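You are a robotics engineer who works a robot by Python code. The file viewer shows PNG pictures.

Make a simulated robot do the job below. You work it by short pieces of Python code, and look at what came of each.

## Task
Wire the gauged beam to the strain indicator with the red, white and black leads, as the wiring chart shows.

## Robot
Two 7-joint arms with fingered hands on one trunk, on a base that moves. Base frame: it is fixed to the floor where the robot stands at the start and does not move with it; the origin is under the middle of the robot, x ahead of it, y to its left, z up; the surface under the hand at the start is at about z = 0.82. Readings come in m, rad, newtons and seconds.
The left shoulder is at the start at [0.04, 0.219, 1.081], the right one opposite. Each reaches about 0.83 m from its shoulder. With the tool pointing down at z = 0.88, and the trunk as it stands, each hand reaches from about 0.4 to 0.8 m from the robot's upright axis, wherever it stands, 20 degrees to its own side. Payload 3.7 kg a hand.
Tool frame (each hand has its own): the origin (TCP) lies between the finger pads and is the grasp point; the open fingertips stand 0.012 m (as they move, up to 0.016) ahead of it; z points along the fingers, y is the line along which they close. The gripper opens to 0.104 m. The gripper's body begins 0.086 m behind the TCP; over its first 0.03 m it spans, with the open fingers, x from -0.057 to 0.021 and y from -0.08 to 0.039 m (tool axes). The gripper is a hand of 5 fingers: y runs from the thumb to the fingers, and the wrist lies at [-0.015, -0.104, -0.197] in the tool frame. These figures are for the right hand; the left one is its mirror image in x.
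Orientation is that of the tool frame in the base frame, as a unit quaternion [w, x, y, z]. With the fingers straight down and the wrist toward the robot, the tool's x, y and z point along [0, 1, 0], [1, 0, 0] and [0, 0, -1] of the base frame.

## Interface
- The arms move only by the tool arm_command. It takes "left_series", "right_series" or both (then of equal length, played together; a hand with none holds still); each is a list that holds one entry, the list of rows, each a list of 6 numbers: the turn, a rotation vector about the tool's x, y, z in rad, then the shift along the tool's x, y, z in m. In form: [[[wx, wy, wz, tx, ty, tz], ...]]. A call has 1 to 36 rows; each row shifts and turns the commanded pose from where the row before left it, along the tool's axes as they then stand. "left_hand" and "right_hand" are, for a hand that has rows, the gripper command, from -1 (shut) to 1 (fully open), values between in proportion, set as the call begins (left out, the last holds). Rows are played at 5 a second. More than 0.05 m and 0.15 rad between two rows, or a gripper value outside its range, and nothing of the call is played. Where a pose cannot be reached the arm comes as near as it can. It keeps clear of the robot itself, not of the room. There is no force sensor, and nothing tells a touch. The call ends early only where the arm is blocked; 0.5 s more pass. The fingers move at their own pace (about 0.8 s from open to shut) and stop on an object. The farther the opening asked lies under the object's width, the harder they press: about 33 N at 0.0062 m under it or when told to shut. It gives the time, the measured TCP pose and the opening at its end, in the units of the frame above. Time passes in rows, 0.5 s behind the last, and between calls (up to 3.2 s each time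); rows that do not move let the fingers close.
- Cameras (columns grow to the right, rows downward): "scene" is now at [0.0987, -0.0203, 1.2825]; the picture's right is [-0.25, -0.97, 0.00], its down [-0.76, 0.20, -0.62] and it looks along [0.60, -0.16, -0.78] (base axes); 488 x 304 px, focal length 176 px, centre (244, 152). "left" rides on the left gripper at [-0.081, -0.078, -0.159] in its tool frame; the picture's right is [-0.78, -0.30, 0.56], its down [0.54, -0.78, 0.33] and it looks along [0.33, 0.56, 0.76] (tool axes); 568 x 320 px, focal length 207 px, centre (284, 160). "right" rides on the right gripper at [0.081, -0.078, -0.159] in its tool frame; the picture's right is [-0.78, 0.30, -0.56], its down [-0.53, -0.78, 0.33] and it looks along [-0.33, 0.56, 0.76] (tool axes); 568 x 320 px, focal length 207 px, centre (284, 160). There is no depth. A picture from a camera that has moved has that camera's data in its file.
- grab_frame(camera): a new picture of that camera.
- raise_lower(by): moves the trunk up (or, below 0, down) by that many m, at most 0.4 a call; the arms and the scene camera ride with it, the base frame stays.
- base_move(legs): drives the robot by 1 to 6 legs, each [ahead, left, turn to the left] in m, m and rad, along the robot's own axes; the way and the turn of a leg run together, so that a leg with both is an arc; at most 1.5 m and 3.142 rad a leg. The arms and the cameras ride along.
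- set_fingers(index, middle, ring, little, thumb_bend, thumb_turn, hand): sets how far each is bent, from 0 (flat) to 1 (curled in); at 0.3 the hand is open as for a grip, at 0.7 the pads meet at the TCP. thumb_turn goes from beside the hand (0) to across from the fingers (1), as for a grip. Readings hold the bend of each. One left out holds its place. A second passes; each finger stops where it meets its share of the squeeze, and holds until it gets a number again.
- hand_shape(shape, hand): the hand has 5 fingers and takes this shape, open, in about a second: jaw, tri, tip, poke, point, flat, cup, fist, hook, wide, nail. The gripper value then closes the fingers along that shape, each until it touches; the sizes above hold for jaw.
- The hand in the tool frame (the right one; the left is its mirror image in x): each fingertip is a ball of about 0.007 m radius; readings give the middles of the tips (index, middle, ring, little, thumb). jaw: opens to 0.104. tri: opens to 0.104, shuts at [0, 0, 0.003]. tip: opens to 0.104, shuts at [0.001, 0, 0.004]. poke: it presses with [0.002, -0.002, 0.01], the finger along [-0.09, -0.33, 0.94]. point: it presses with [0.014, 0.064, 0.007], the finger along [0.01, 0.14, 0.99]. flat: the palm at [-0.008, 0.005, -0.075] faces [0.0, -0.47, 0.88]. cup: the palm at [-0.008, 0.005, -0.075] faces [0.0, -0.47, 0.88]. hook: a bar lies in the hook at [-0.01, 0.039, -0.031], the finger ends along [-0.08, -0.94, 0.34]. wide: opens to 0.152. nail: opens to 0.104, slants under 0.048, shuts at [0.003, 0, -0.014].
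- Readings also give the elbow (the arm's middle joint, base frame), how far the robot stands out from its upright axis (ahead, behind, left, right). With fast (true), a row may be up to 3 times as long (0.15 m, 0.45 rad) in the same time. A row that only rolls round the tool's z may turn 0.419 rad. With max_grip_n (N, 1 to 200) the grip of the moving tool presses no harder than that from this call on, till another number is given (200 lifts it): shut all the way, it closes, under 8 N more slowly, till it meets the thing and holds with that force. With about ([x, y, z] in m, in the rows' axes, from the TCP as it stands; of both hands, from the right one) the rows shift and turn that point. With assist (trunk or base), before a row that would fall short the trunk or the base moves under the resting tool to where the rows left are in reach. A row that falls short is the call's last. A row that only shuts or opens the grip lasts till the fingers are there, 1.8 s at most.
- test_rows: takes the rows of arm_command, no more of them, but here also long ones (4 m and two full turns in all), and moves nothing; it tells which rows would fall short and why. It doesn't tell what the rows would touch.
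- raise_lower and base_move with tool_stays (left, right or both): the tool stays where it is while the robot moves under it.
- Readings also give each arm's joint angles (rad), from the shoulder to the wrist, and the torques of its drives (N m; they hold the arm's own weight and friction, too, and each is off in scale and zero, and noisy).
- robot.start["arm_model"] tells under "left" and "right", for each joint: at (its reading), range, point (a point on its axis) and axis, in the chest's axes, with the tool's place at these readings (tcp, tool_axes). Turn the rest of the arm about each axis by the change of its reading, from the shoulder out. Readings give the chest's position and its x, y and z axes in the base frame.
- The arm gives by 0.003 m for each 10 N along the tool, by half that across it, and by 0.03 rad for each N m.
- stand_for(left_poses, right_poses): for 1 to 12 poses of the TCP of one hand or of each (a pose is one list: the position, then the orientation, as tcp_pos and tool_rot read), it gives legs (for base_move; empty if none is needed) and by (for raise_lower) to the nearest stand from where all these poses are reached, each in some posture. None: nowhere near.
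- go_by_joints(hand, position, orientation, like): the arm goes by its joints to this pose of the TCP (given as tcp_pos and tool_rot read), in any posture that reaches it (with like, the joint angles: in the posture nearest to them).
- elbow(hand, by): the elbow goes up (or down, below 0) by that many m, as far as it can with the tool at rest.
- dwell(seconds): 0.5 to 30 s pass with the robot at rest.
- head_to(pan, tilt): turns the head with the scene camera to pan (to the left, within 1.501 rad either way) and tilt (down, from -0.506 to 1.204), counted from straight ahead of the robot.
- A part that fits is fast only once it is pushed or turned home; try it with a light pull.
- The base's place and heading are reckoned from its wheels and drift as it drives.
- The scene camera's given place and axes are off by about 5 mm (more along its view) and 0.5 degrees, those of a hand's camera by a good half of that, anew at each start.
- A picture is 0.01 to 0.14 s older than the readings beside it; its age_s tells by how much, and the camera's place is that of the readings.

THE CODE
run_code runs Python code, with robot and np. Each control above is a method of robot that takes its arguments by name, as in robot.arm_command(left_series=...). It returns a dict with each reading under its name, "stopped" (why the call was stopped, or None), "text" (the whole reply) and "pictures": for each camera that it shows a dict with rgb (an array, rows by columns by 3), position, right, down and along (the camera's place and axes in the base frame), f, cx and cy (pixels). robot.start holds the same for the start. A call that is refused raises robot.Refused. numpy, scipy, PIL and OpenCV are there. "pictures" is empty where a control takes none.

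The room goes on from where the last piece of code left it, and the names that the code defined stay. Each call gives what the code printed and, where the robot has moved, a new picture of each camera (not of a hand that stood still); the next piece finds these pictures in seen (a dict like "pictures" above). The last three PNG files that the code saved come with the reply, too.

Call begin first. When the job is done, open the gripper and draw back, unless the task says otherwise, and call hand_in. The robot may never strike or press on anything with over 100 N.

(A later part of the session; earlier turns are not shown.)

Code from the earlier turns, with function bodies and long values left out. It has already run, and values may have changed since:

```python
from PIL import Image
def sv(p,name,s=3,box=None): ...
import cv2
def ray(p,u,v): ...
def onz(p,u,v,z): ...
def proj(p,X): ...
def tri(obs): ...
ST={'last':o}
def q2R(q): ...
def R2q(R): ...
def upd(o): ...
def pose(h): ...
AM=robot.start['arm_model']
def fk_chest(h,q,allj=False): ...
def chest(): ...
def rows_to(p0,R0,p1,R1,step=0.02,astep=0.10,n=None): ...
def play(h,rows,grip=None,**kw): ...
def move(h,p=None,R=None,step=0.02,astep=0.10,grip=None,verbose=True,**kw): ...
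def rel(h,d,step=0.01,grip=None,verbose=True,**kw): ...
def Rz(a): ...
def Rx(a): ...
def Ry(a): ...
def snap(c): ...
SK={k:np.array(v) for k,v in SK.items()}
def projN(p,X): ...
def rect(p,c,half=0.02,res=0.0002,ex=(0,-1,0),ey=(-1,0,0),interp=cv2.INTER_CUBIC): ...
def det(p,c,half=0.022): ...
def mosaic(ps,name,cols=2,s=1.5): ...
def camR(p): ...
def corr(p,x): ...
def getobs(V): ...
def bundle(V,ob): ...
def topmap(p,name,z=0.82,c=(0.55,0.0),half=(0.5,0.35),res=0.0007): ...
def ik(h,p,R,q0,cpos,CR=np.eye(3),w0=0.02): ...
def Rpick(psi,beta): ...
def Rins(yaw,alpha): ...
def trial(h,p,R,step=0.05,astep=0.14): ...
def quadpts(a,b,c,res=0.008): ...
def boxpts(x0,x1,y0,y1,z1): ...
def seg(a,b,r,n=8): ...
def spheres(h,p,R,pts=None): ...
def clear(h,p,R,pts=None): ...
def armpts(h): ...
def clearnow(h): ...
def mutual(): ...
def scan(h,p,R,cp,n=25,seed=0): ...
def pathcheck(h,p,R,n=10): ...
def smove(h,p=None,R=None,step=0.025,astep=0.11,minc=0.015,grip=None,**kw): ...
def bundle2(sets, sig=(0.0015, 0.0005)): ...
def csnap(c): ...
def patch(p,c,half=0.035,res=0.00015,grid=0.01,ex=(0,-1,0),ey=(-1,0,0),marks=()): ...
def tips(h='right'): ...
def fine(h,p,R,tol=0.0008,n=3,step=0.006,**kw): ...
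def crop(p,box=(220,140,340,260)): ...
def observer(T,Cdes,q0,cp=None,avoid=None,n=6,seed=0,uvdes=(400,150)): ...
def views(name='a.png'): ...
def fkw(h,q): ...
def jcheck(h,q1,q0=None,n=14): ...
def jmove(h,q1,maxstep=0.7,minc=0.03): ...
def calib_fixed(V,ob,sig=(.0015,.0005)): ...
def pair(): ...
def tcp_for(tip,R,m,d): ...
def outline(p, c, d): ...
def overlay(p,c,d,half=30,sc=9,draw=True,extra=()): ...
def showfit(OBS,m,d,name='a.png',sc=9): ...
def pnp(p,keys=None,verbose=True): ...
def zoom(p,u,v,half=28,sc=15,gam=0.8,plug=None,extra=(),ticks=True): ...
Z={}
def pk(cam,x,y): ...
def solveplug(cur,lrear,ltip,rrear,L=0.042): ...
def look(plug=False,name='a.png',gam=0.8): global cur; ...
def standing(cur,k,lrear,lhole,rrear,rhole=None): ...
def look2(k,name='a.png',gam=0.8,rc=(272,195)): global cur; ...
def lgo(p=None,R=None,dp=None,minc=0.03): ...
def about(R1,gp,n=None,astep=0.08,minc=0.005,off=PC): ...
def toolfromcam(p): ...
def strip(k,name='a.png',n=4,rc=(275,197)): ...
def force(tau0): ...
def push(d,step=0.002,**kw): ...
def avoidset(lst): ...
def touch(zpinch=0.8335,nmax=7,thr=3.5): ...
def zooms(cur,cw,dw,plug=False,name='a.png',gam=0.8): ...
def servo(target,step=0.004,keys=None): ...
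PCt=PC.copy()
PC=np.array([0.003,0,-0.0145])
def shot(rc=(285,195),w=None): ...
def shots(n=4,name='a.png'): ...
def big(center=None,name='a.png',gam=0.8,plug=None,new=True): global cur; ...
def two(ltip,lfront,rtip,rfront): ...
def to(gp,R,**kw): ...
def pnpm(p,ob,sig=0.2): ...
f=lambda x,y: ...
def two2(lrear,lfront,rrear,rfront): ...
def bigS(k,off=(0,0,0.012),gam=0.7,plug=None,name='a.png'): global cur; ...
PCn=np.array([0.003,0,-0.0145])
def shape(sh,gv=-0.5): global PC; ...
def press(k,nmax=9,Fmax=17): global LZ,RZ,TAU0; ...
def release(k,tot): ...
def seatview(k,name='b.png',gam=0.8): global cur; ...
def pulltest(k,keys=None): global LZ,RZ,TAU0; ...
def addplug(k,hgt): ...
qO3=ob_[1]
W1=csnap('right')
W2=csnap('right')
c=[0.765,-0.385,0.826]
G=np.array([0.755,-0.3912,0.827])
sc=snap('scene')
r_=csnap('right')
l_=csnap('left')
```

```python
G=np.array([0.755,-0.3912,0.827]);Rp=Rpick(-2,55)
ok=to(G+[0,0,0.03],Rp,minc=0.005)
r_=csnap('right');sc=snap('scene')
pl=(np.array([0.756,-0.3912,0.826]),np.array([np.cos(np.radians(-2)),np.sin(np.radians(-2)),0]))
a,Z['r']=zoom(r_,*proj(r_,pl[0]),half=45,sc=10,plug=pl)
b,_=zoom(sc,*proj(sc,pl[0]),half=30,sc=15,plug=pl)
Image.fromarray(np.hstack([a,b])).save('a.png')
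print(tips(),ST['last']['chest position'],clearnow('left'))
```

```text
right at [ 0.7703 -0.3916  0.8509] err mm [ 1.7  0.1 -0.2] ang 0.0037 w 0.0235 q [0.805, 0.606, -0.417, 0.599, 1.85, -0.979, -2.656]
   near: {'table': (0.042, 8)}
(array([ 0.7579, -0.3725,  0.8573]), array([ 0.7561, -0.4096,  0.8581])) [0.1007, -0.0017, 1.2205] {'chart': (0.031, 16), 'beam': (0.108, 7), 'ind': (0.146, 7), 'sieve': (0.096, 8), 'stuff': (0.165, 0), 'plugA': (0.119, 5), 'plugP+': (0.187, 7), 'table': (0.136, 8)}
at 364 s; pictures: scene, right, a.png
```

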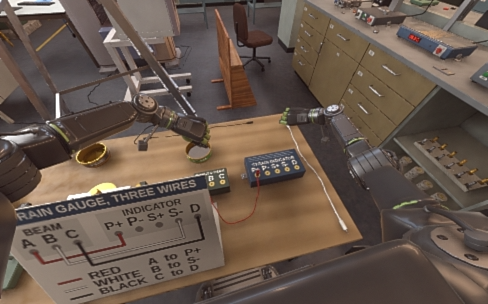

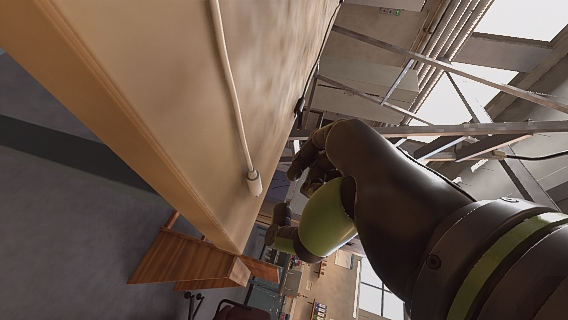

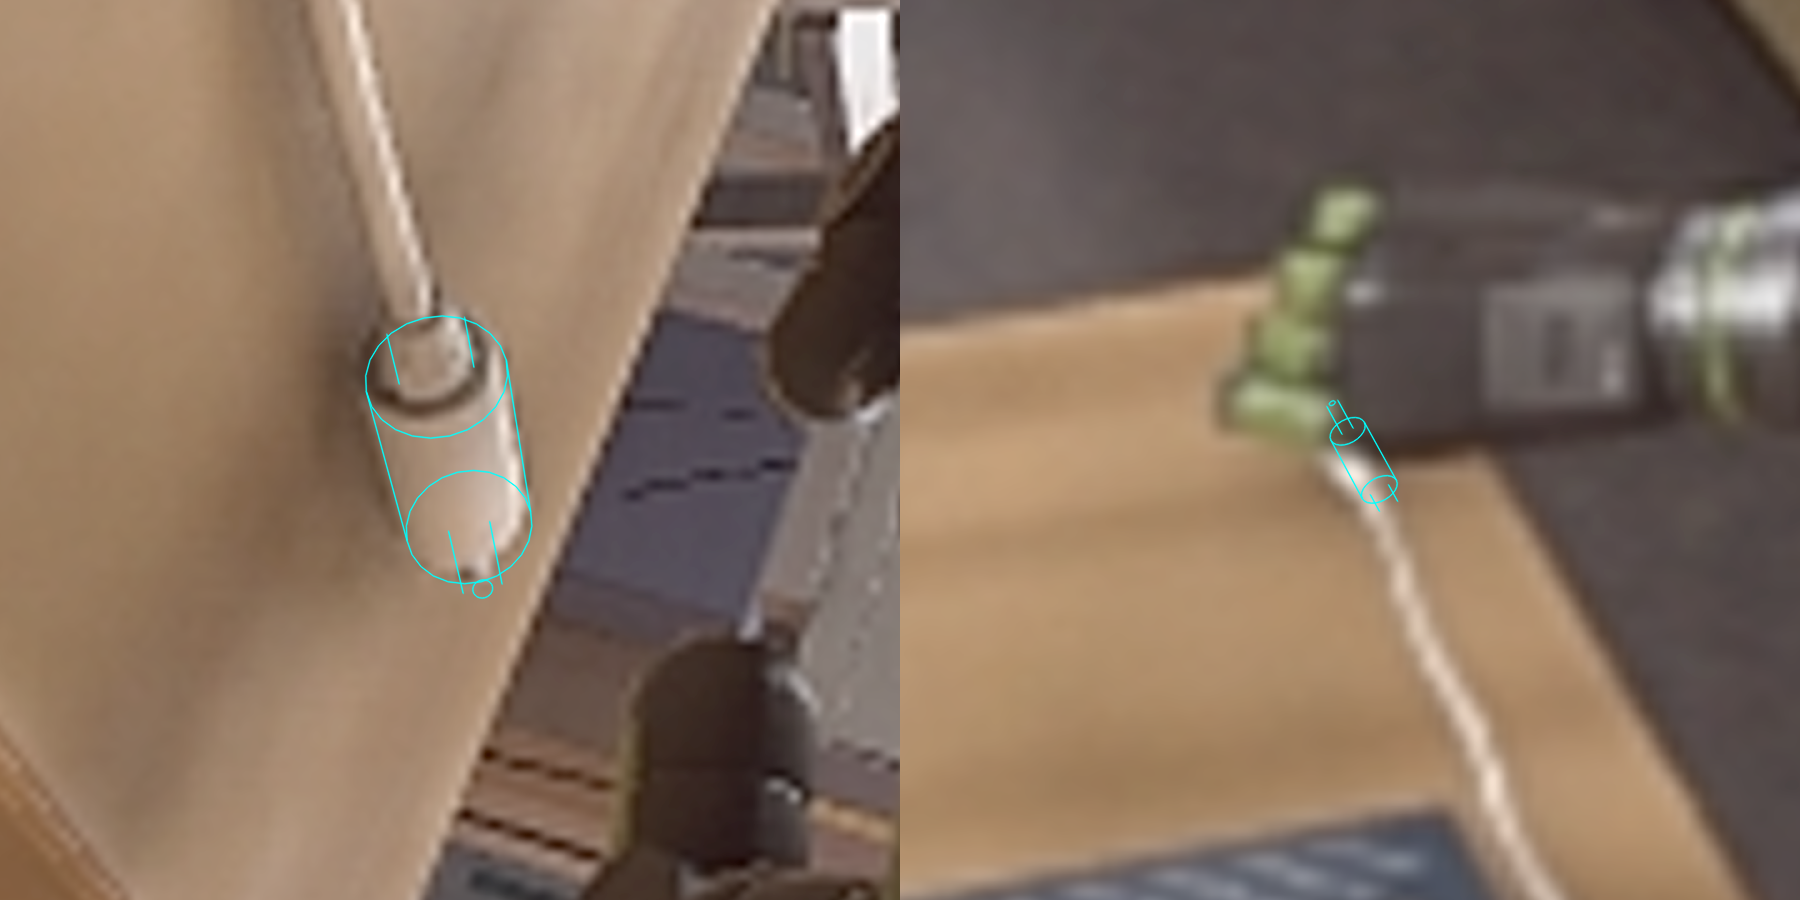

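```python
p,R=pose('right');print('cam',r_['position'])
print(clear('right',G-Rp@PC,Rp))
g=p+R@PC
rel('right',[G[0]-g[0],G[1]-g[1],-0.012],step=0.006)
IM=[]
shot(rc=(275,195))
touch(zpinch=0.832,nmax=5,thr=3.0)
shot(rc=(275,195))
r_=csnap('right')
a,Z['r']=zoom(r_,*proj(r_,pl[0]),half=45,sc=10,plug=pl)
Image.fromarray(a).save('a.png');print(tips(),clearnow('right'))
```

```text
cam [ 0.5884 -0.4641  0.8759]
{'chart': (0.504, 2), 'beam': (0.334, 5), 'ind': (0.096, 4), 'sieve': (0.339, 7), 'stuff': (0.649, 7), 'plugA': (0.443, 5), 'plugP+': (0.277, 5), 'table': (0.012, 8)}
right at [ 0.7658 -0.3912  0.8401] moved mm [ -4.5   0.4 -10.8] w 0.0235
t 364.6 w 0.0235 [0.0022, 0.0187, -0.0144] [0.002, -0.0185, -0.0152]
  touch 0 pinch [ 0.7522 -0.3905  0.8286] F [ 0.5  0.6 -0.6]
  touch 1 pinch [ 0.7527 -0.3901  0.8269] F [ 1.6  1.  -1.9]
  touch 2 pinch [ 0.7539 -0.3904  0.8275] F [ 0.3  0.1 -2.5]
  touch 3 pinch [ 0.7534 -0.3901  0.8276] F [-0.  -0.  -2.7]
  touch 4 pinch [ 0.7536 -0.3903  0.8273] F [ 1.1  0.9 -6. ]
t 368.4 w 0.0238 [0.0019, 0.0187, -0.014] [0.0024, -0.0187, -0.0149]
(array([ 0.7554, -0.3716,  0.8278]), array([ 0.7529, -0.409 ,  0.828 ])) {'chart': (0.289, 12), 'beam': (0.332, 16), 'ind': (0.094, 4), 'sieve': (0.338, 7), 'stuff': (0.611, 12), 'plugA': (0.397, 15), 'plugP+': (0.232, 16), 'table': (0.012, 8)}
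at 368 s; pictures: scene, right, a.png
```

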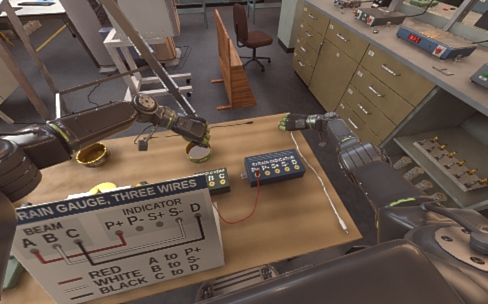

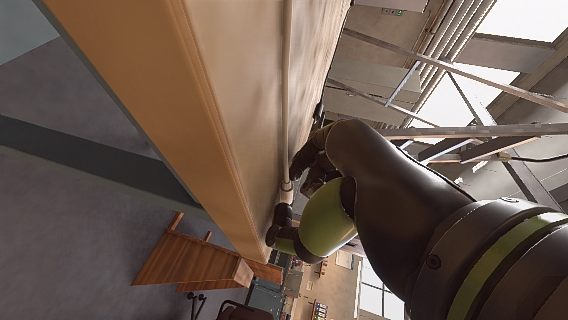

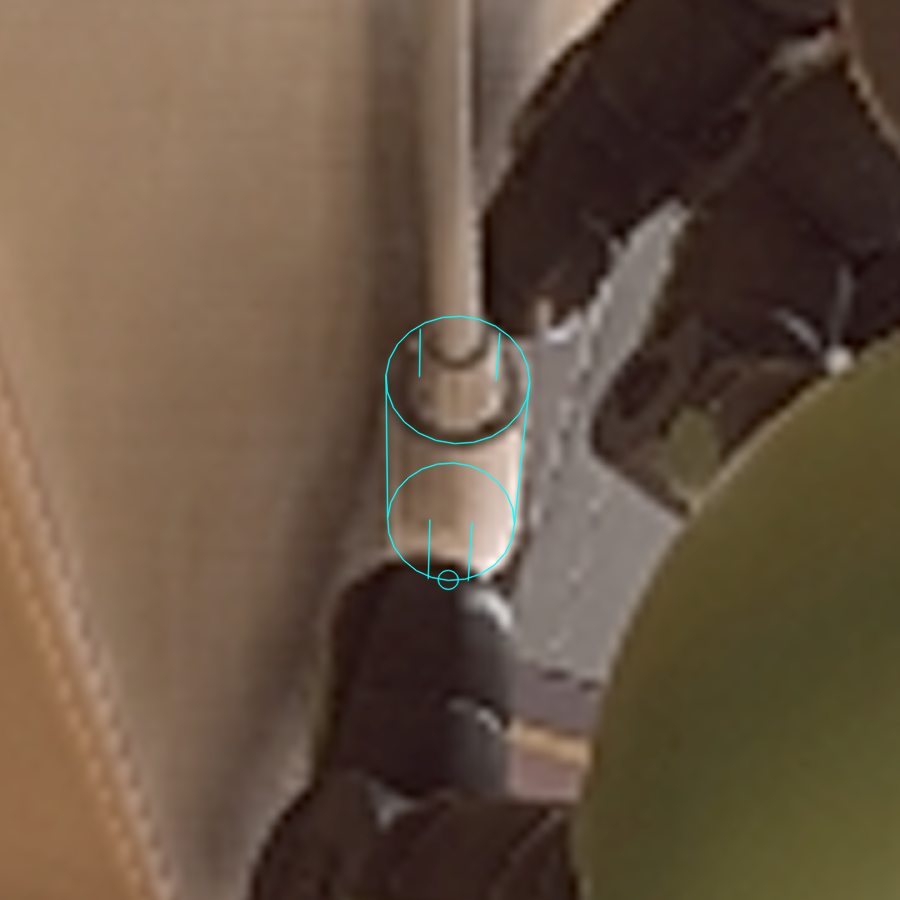

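```python
rel('right',[0,0,0.001],verbose=False)
o=play('right',[[0]*6]*16,grip=-1,max_grip_n=5)
shot(rc=(285,192))
o=play('right',[[0]*6]*4,grip=-1,max_grip_n=5)
rel('right',[0,0,0.008],step=0.004);shot(rc=(285,192))
o=play('right',[[0]*6]*3,grip=-1,max_grip_n=7)
rel('right',[-0.003,0,0.016],step=0.006);shot(rc=(285,192))
mosaic([zoom(a[2],285,192,36,8)[0] for a in IM[-4:]],'a.png',4,1)
```

```text
t 372.3 w 0.0056 [0.0042, 0.0088, -0.0128] [0.0015, -0.0145, -0.0144]
right at [ 0.7684 -0.3898  0.8245] moved mm [ 0.5 -1.7  2. ] w 0.006
t 374.3 w 0.006 [0.0042, 0.0083, -0.013] [0.0021, -0.0147, -0.0147]
right at [ 0.7644 -0.3892  0.8422] moved mm [-4.3  0.3 17.4] w 0.0059
t 376.1 w 0.0059 [0.0042, 0.0083, -0.013] [0.0021, -0.0147, -0.0147]
at 376 s; pictures: scene, right
```

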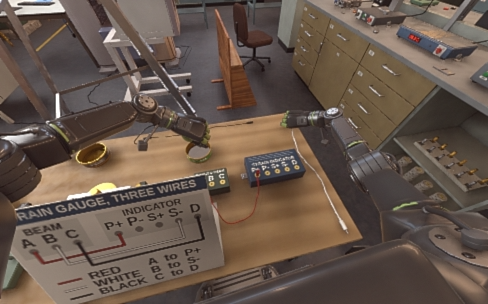

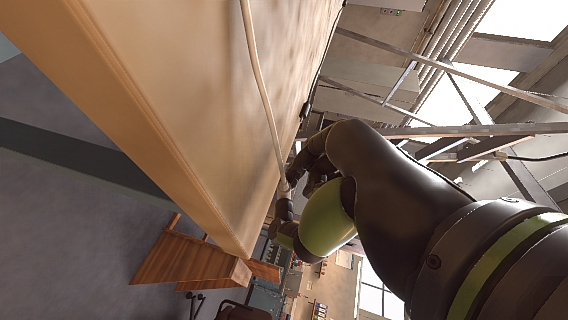

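```python
mosaic([zoom(a[2],285,192,30,10)[0] for a in IM[-4:]],'a.png',2,1)
print(ST['last']['right_bend'],tips())
```

```text
[0.75, 0.97, 0.99, 1.0, 0.5, 1.0] (array([ 0.7517, -0.3804,  0.8463]), array([ 0.7507, -0.4034,  0.849 ]))
at 376 s; pictures: a.png
```

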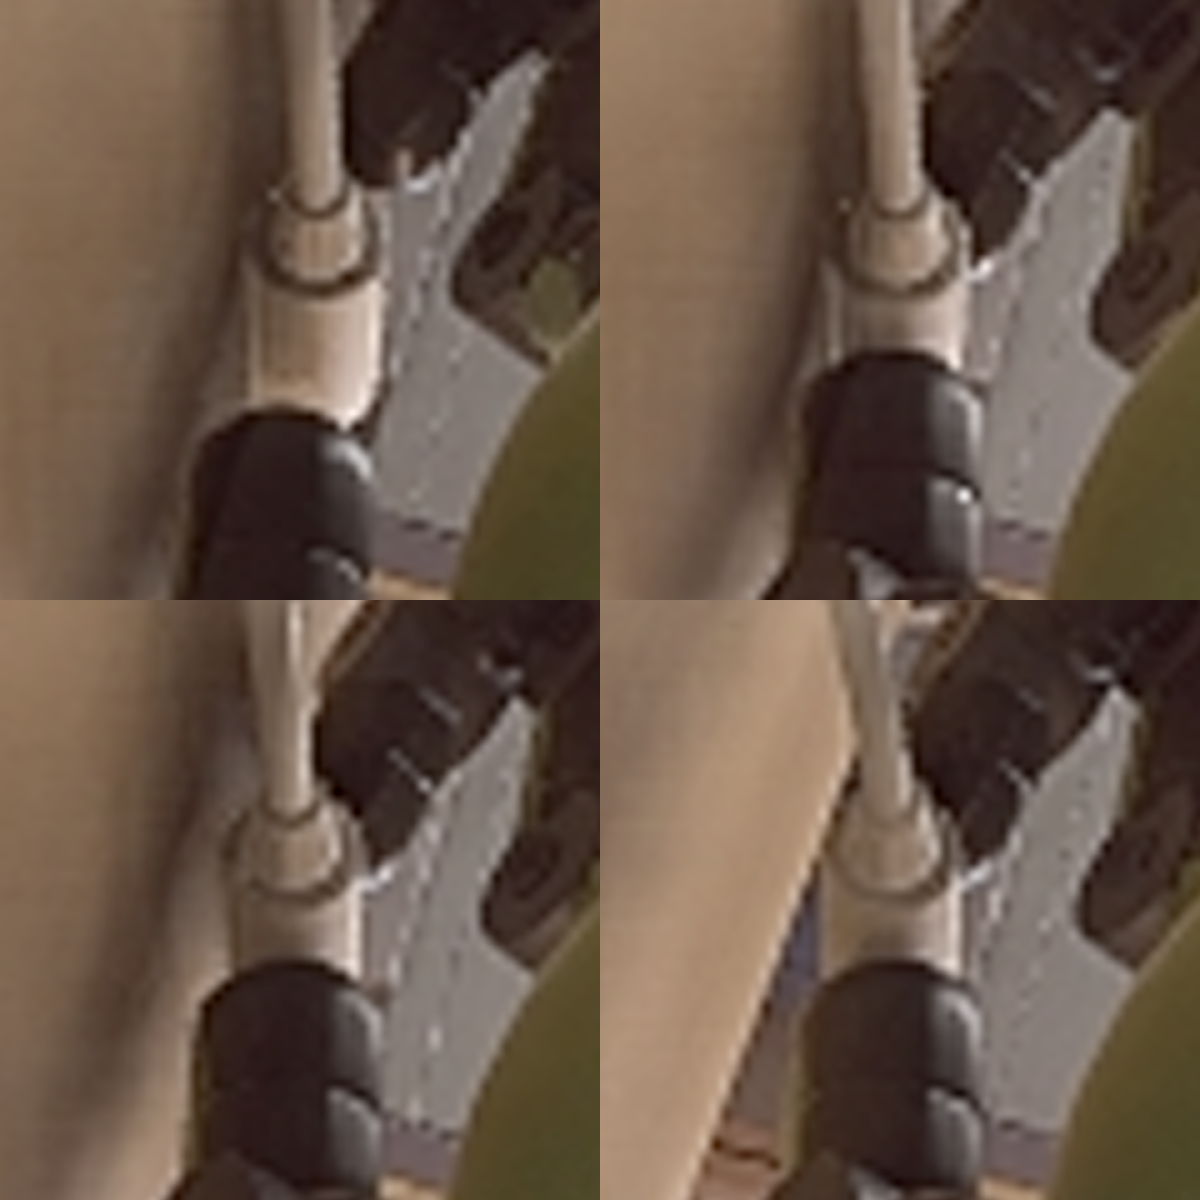

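```python
c,CR=chest();q0=np.array(ST['last']['right_joint angles']);print(AM['right']['range'])
b,rb=spheres('left',*pose('left'),armpts('left'))
for al in (35,25):
  q=np.array([0.8,0.3,-0.3,1.2,1.5,-0.8,-1.5])
  for yaw in (0,15,25,40,55,70,85,100):
    R=Rins(yaw,al);p=SK['B']+[0,0,0.022]-R@PC
    q,e,pts,mg=ik('right',p,R,q,c,CR);a,ra=spheres('right',p,R,pts)
    D=(np.linalg.norm(a[:,None]-b[None],axis=2)-ra[:,None]-rb[None]).min()
    print(al,yaw,np.round(q,2),np.round(e,4),round(float(mg),2),'other %.3f'%D,{k:v for k,v in clear('right',p,R,pts).items() if v[0]<0.06})
```

```text
[[-1.15192, 2.96706], [-0.40143, 2.56563], [-2.56563, 2.56563], [0.03491, 2.51327], [-2.86234, 2.86234], [-2.00713, 2.00713], [-3.00197, 3.00197]]
35 0 [-0.12 -0.38 -0.16  2.11  0.1  -1.33  0.19] 0.0009 0.02 other 0.086 {'chart': (0.007, 0), 'beam': (0.011, 6), 'plugA': (0.045, 7)}
35 15 [ 0.01 -0.28 -0.11  2.02  0.35 -1.48  0.05] 0.0001 0.12 other 0.073 {'chart': (0.029, 0), 'beam': (0.011, 6), 'plugA': (0.041, 7), 'plugP+': (0.056, 4)}
35 25 [ 0.1  -0.23 -0.09  1.95  0.49 -1.56 -0.05] 0.0001 0.17 other 0.065 {'chart': (0.043, 0), 'beam': (0.011, 6), 'plugA': (0.039, 7), 'plugP+': (0.051, 3), 'table': (0.036, 16)}
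35 40 [ 0.22 -0.17 -0.08  1.8   0.66 -1.69 -0.19] 0.0001 0.23 other 0.052 {'beam': (0.011, 6), 'plugA': (0.033, 7), 'plugP+': (0.047, 3), 'table': (0.041, 16)}
35 55 [ 0.35 -0.14 -0.1   1.63  0.78 -1.8  -0.35] 0.0001 0.21 other 0.040 {'beam': (0.011, 6), 'plugA': (0.026, 7), 'plugP+': (0.055, 3), 'table': (0.053, 16)}
35 70 [ 0.48 -0.12 -0.15  1.44  0.87 -1.9  -0.52] 0.0001 0.11 other 0.032 {'beam': (0.011, 6), 'plugA': (0.019, 7), 'plugP+': (0.051, 21)}
35 85 [ 0.6  -0.13 -0.21  1.23  0.92 -1.99 -0.7 ] 0.0001 0.02 other 0.013 {'beam': (0.011, 6), 'plugA': (0.011, 7), 'plugP+': (0.055, 20)}
35 100 [ 0.76 -0.08 -0.44  1.02  1.11 -1.99 -0.85] 0.0002 0.02 other -0.016 {'beam': (0.011, 6), 'plugA': (0.002, 7)}
25 0 [-0.09 -0.38 -0.26  2.11 -0.11 -1.38  0.22] 0.001 0.02 other 0.082 {'chart': (-0.005, 0), 'beam': (0.02, 7), 'plugA': (0.042, 7)}
25 15 [ 0.02 -0.29 -0.2   2.06  0.15 -1.5   0.05] 0.0001 0.11 other 0.070 {'chart': (0.001, 0), 'beam': (0.02, 7), 'plugA': (0.038, 7)}
25 25 [ 0.09 -0.24 -0.17  2.    0.3  -1.57 -0.06] 0.0001 0.16 other 0.062 {'chart': (0.014, 0), 'beam': (0.02, 7), 'plugA': (0.036, 7), 'table': (0.037, 16)}
25 40 [ 0.2  -0.19 -0.15  1.88  0.5  -1.68 -0.23] 0.0001 0.22 other 0.051 {'chart': (0.035, 0), 'beam': (0.02, 7), 'plugA': (0.03, 7), 'table': (0.04, 16)}
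25 55 [ 0.32 -0.15 -0.16  1.74  0.65 -1.77 -0.39] 0.0001 0.23 other 0.041 {'chart': (0.056, 0), 'beam': (0.02, 7), 'plugA': (0.023, 7), 'table': (0.049, 16)}
25 70 [ 0.43 -0.13 -0.18  1.58  0.76 -1.87 -0.56] 0.0001 0.14 other 0.034 {'beam': (0.02, 7), 'plugA': (0.016, 7)}
25 85 [ 0.54 -0.12 -0.23  1.41  0.84 -1.95 -0.74] 0.0001 0.06 other 0.021 {'beam': (0.02, 7), 'plugA': (0.008, 7)}
25 100 [ 0.66 -0.09 -0.37  1.23  0.97 -1.99 -0.9 ] 0.0001 0.02 other -0.000 {'beam': (0.02, 7), 'plugA': (-0.0, 7)}
at 376 s; pictures: none, as the robot has not moved
```

```python
SC=[snap('scene')]
def step(gp,R,**kw):
    ok=to(gp,R,**kw);SC.append(snap('scene'));shot(rc=(285,192));return ok
def scs(n=4,name='a.png',box=(190,70,390,260),sc=3.2):
    mosaic([cv2.resize(crop(s,box),None,fx=sc,fy=sc,interpolation=cv2.INTER_CUBIC) for s in SC[-n:]],name,min(n,3),1)
ok=step([0.745,-0.37,0.92],Rpick(0,55),minc=0.01,step=0.015)
if ok: ok=step([0.715,-0.335,1.02],Rpick(5,55),step=0.02)
scs(3)
mosaic([zoom(a[2],285,192,30,10)[0] for a in IM[-3:]],'b.png',3,1)
```

```text
right at [ 0.756  -0.3704  0.9157] err mm [-2.6 -0.4  1.6] ang 0.0088 w 0.0059 q [0.724, 0.74, -0.443, 0.984, 1.805, -0.944, -2.351]
t 377.5 w 0.0059 [0.0042, 0.0083, -0.013] [0.0021, -0.0147, -0.0147]
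right at [ 0.7292 -0.334   1.0144] err mm [ 0.7 -0.2  0.3] ang 0.0047 w 0.0059 q [0.77, 0.883, -0.48, 1.318, 1.777, -1.009, -2.061]
t 379.3 w 0.0059 [0.0042, 0.0083, -0.013] [0.0024, -0.0148, -0.015]
at 380 s; pictures: scene, right, a.png, b.png
```

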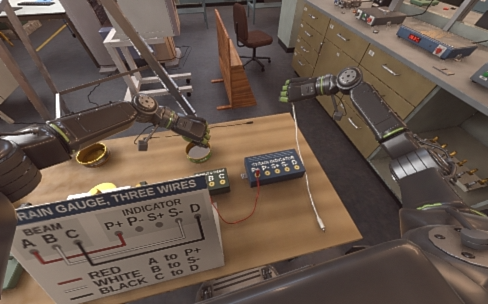

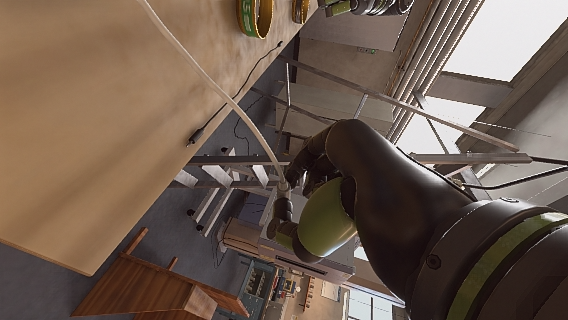

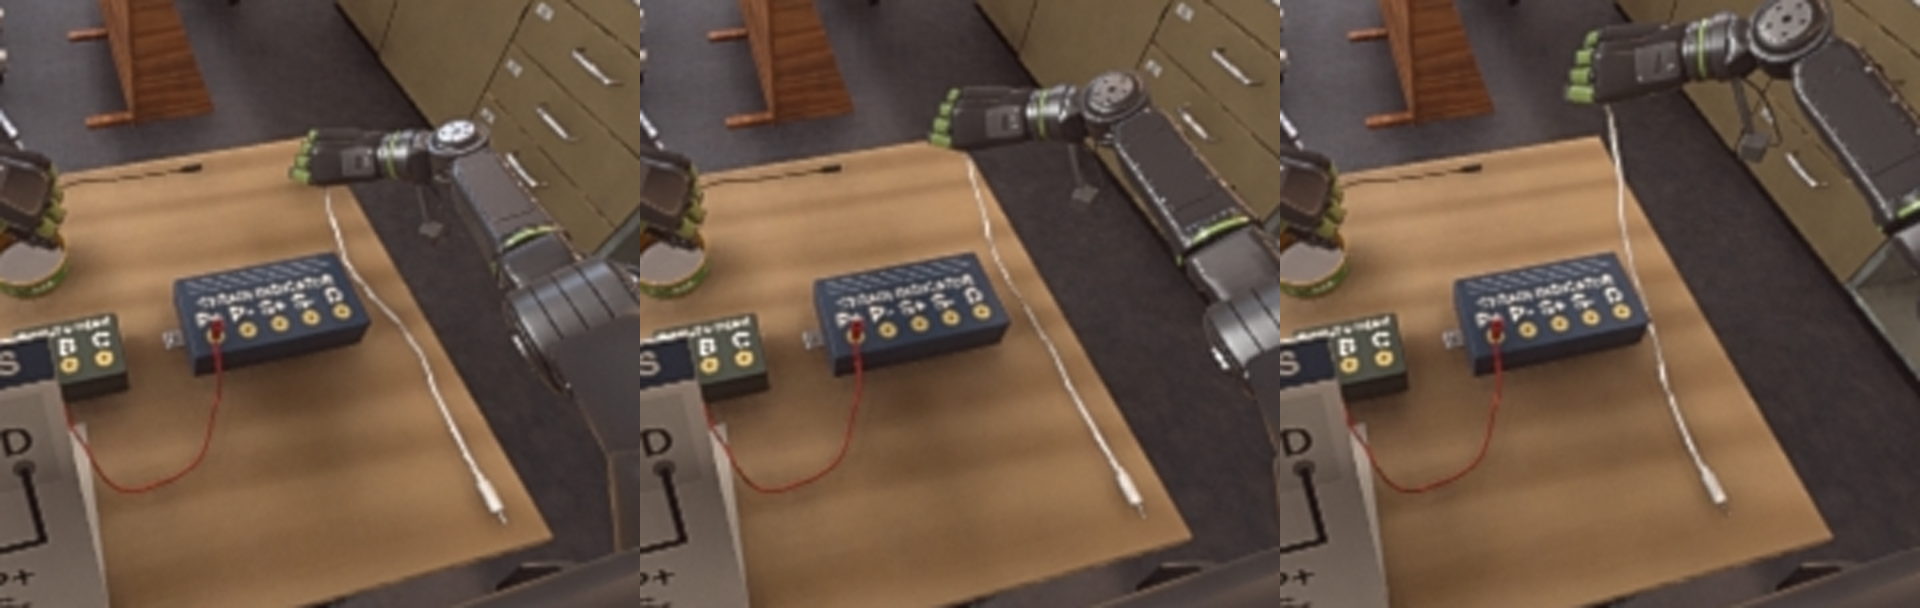

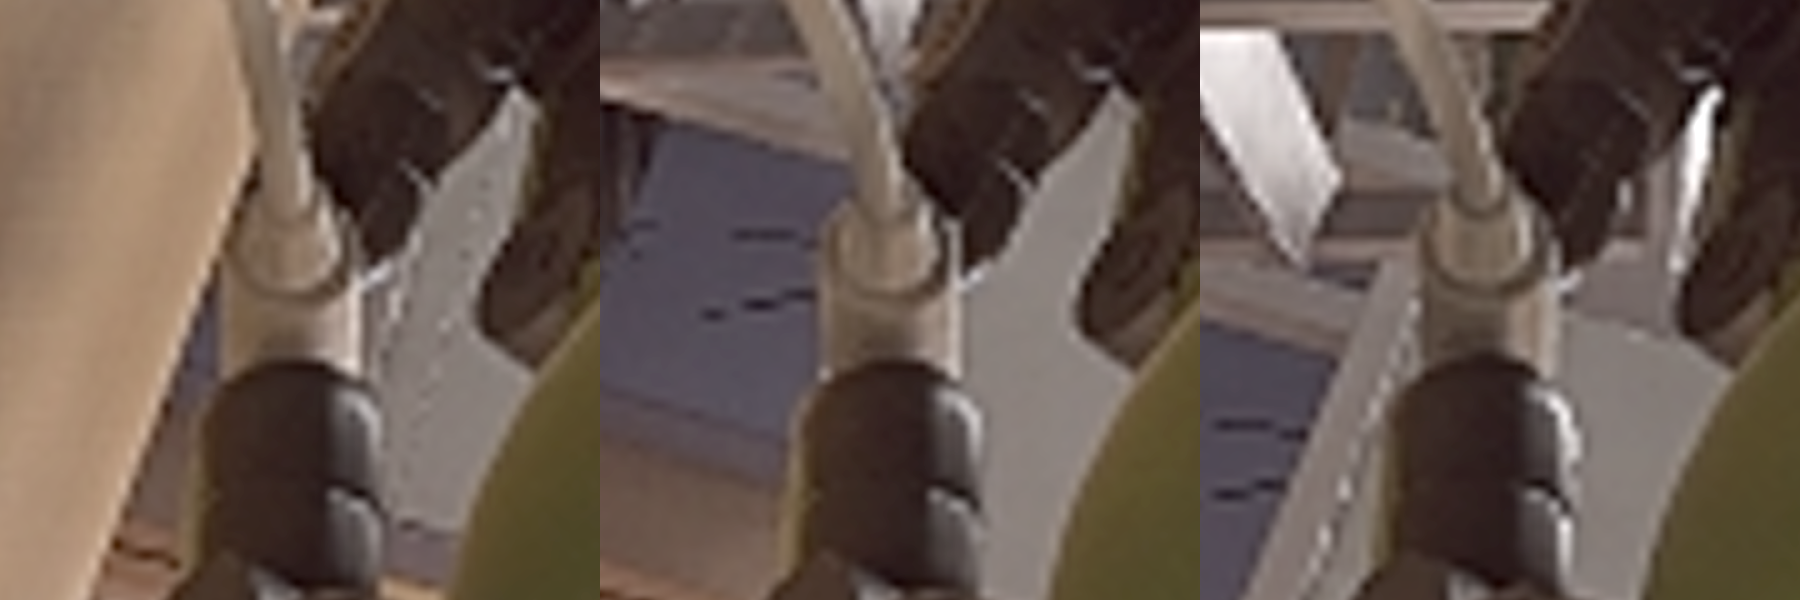

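```python
print(onz(SC[-1],320,222,0.826))
ok=step([0.655,-0.27,1.08],Rpick(10,50),step=0.02)
if ok: ok=step([0.60,-0.15,1.09],Rpick(25,40),step=0.02)
scs(3)
mosaic([zoom(a[2],285,192,30,10)[0] for a in IM[-3:]],'b.png',3,1)
```

```text
[ 0.3061 -0.3069  0.826 ]
right at [ 0.6707 -0.2648  1.0719] err mm [ 2.9  2.9 -1.1] ang 0.009 w 0.0059 q [0.826, 0.969, -0.518, 1.648, 1.724, -1.094, -1.702]
t 382.5 w 0.0059 [0.0042, 0.0083, -0.013] [0.0024, -0.0148, -0.015]
right at [ 0.6093 -0.1476  1.0793] err mm [-1.2 -2.5 -1.5] ang 0.0067 w 0.006 q [0.979, 0.827, -0.667, 1.791, 1.73, -1.272, -1.496]
t 385.4 w 0.006 [0.0042, 0.0083, -0.013] [0.0024, -0.0148, -0.015]
at 386 s; pictures: scene, right, a.png, b.png
```

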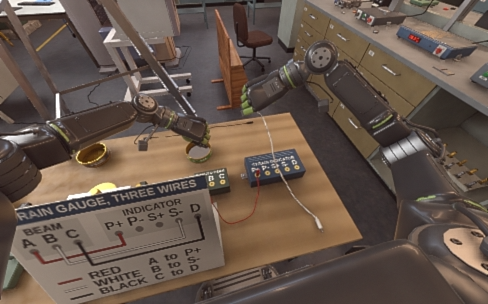

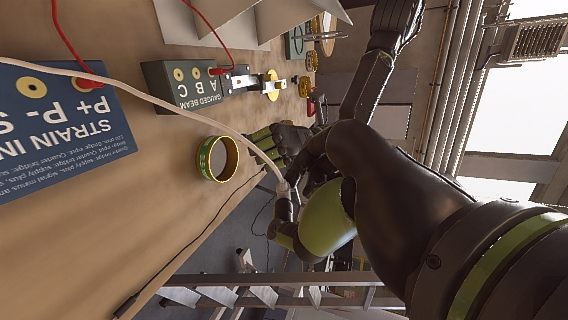

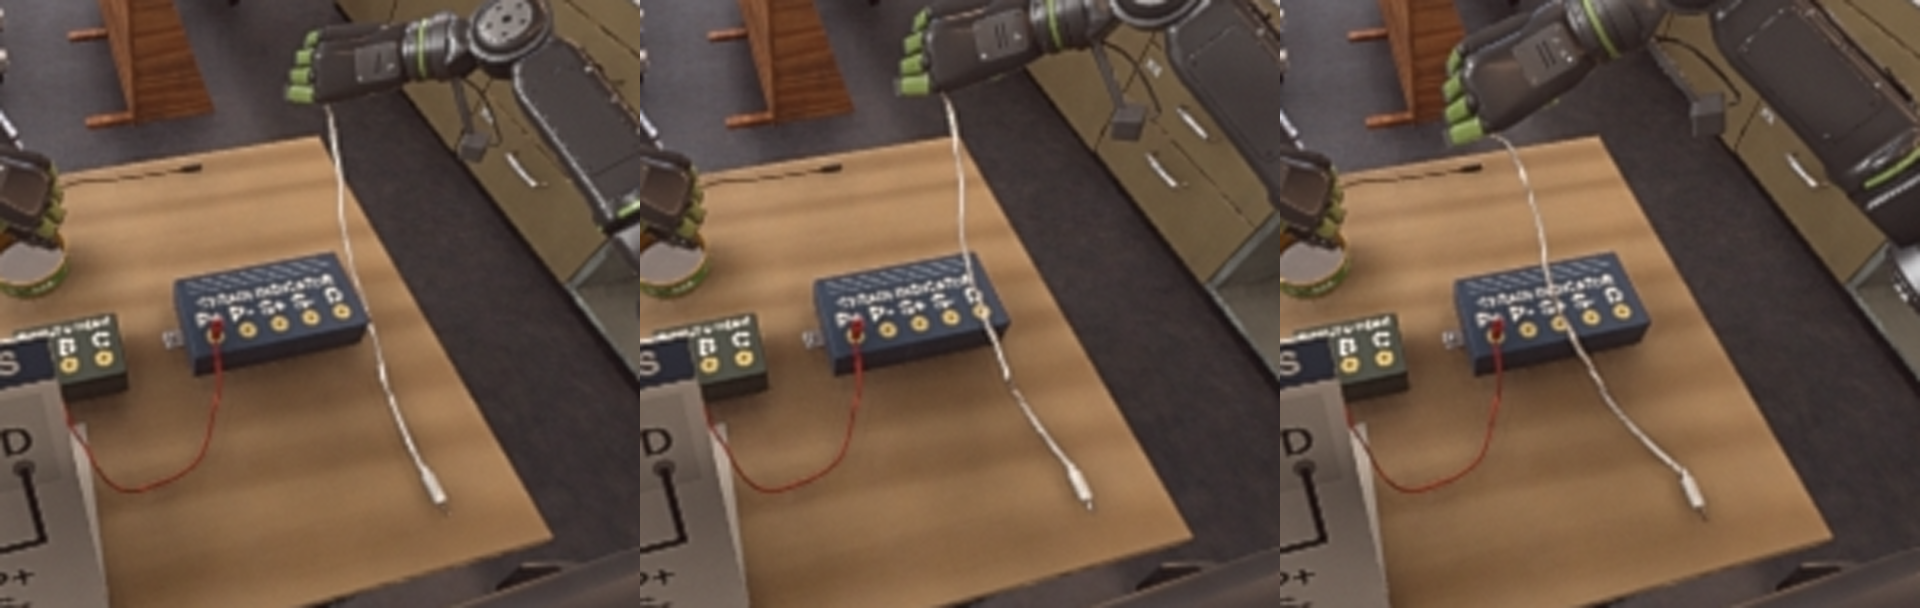

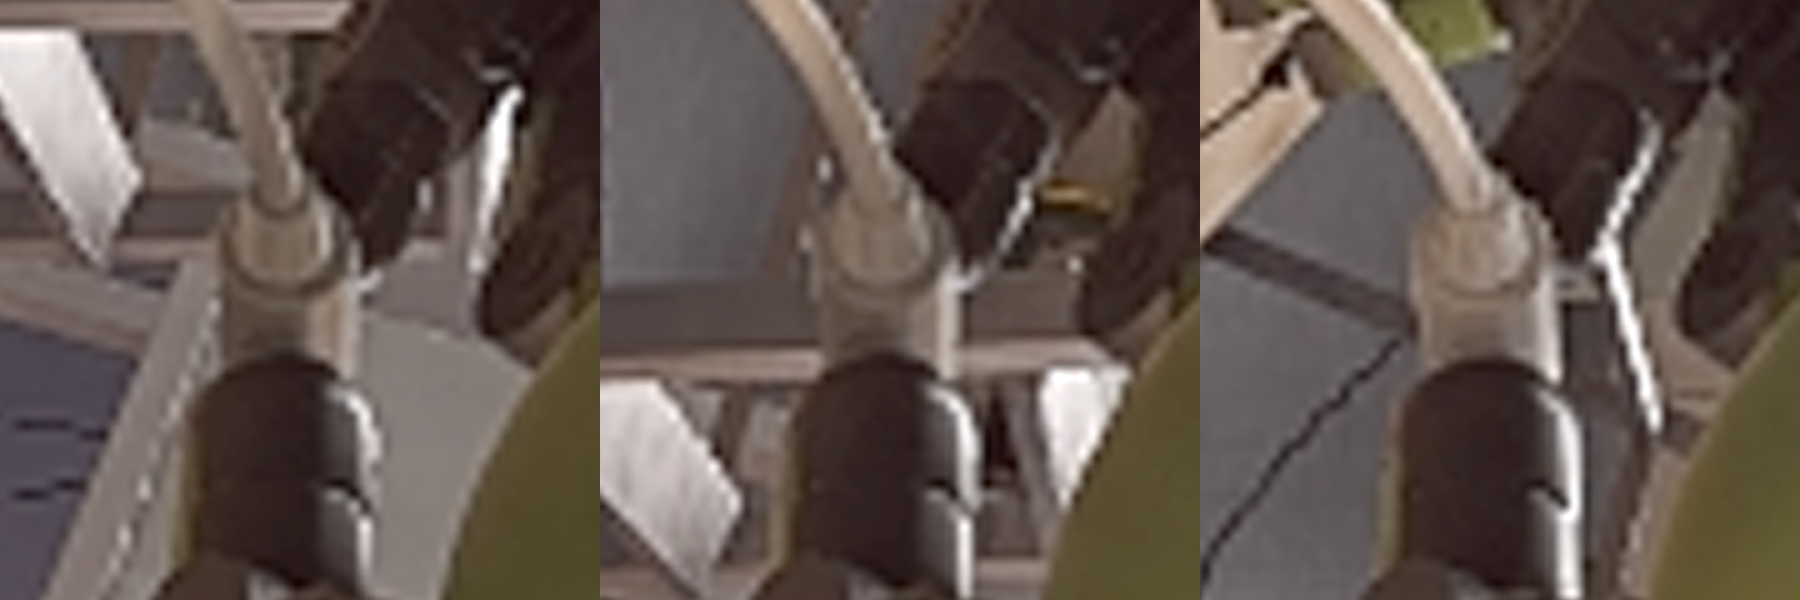

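```python
ok=step([0.565,-0.08,1.08],Rpick(5,10),step=0.02,astep=0.09)
if ok: ok=step([0.535,-0.03,1.04],Rpick(-20,-18),step=0.02,astep=0.09)
scs(3)
mosaic([zoom(a[2],285,192,30,10)[0] for a in IM[-3:]],'b.png',3,1)
```

```text
right at [ 0.5675 -0.078   1.0664] err mm [-3.   1.5  0.2] ang 0.0042 w 0.006 q [1.185, 0.606, -0.88, 1.758, 1.587, -1.461, -0.689]
t 387.6 w 0.006 [0.0042, 0.0083, -0.013] [0.002, -0.0145, -0.0154]
right at [ 0.5354 -0.0301  1.024 ] err mm [ 1.9 -0.7 -1.3] ang 0.0032 w 0.006 q [1.105, 0.532, -0.944, 1.695, 1.604, -1.384, -0.112]
t 390.5 w 0.006 [0.0042, 0.0083, -0.013] [0.002, -0.0145, -0.0154]
at 391 s; pictures: scene, right, a.png, b.png
```

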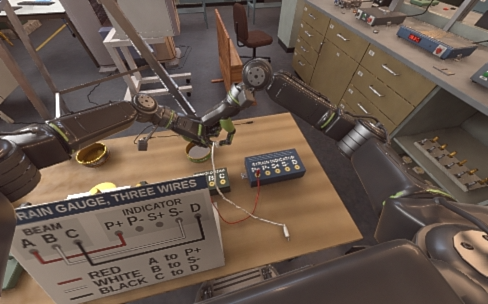

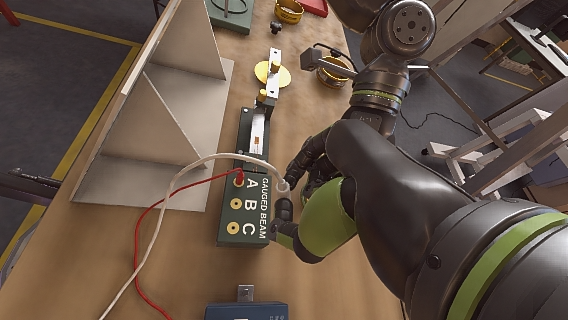

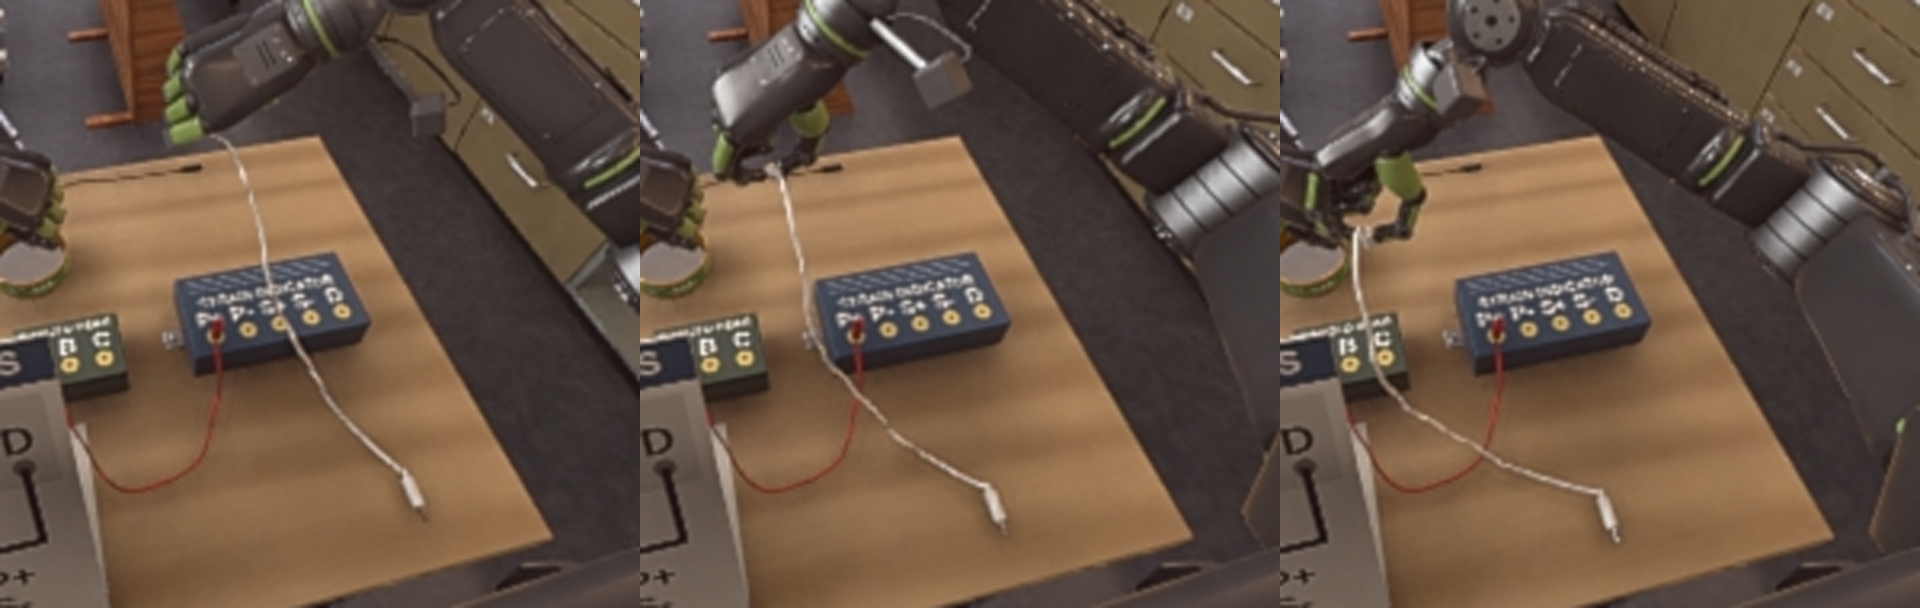

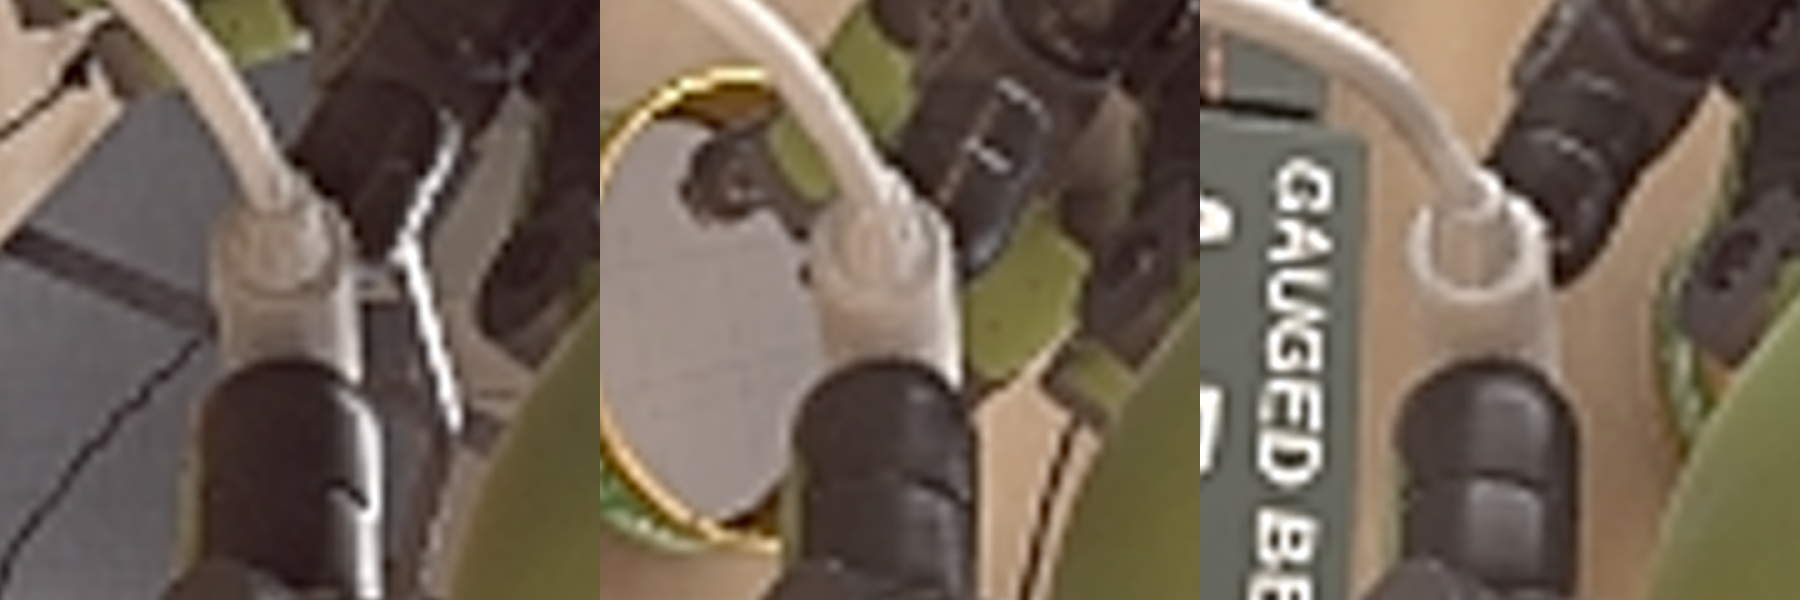

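```python
Ri=Rins(55,35)
ok=step(SK['B']+[0.004,-0.006,0.105],Ri,step=0.015,astep=0.08)
if ok: ok=step(SK['B']+[0,0,0.06],Ri,step=0.012,astep=0.08)
scs(3,'b.png')
big(gam=0.9)
```

```text
right at [0.5028 0.0063 0.9625] err mm [-0.8 -0.2  1. ] ang 0.0078 w 0.006 q [0.869, 0.546, -0.946, 1.747, 1.548, -1.161, 0.147]
t 392.7 w 0.006 [0.0042, 0.0083, -0.013] [0.002, -0.0145, -0.0154]
right at [0.5009 0.0123 0.9174] err mm [ 1.3 -0.2  0.9] ang 0.0057 w 0.006 q [0.803, 0.518, -0.981, 1.688, 1.508, -1.112, 0.07]
   near: {'plugA': (0.033, 7)}
t 394.0 w 0.006 [0.0042, 0.0083, -0.013] [0.002, -0.0145, -0.0154]
pnp ['B'] [-0.8 -0.9 -0.  -0.4  0.3  0.4]
pnp: no sockets
at 394 s; pictures: scene, right, b.png, a.png
```

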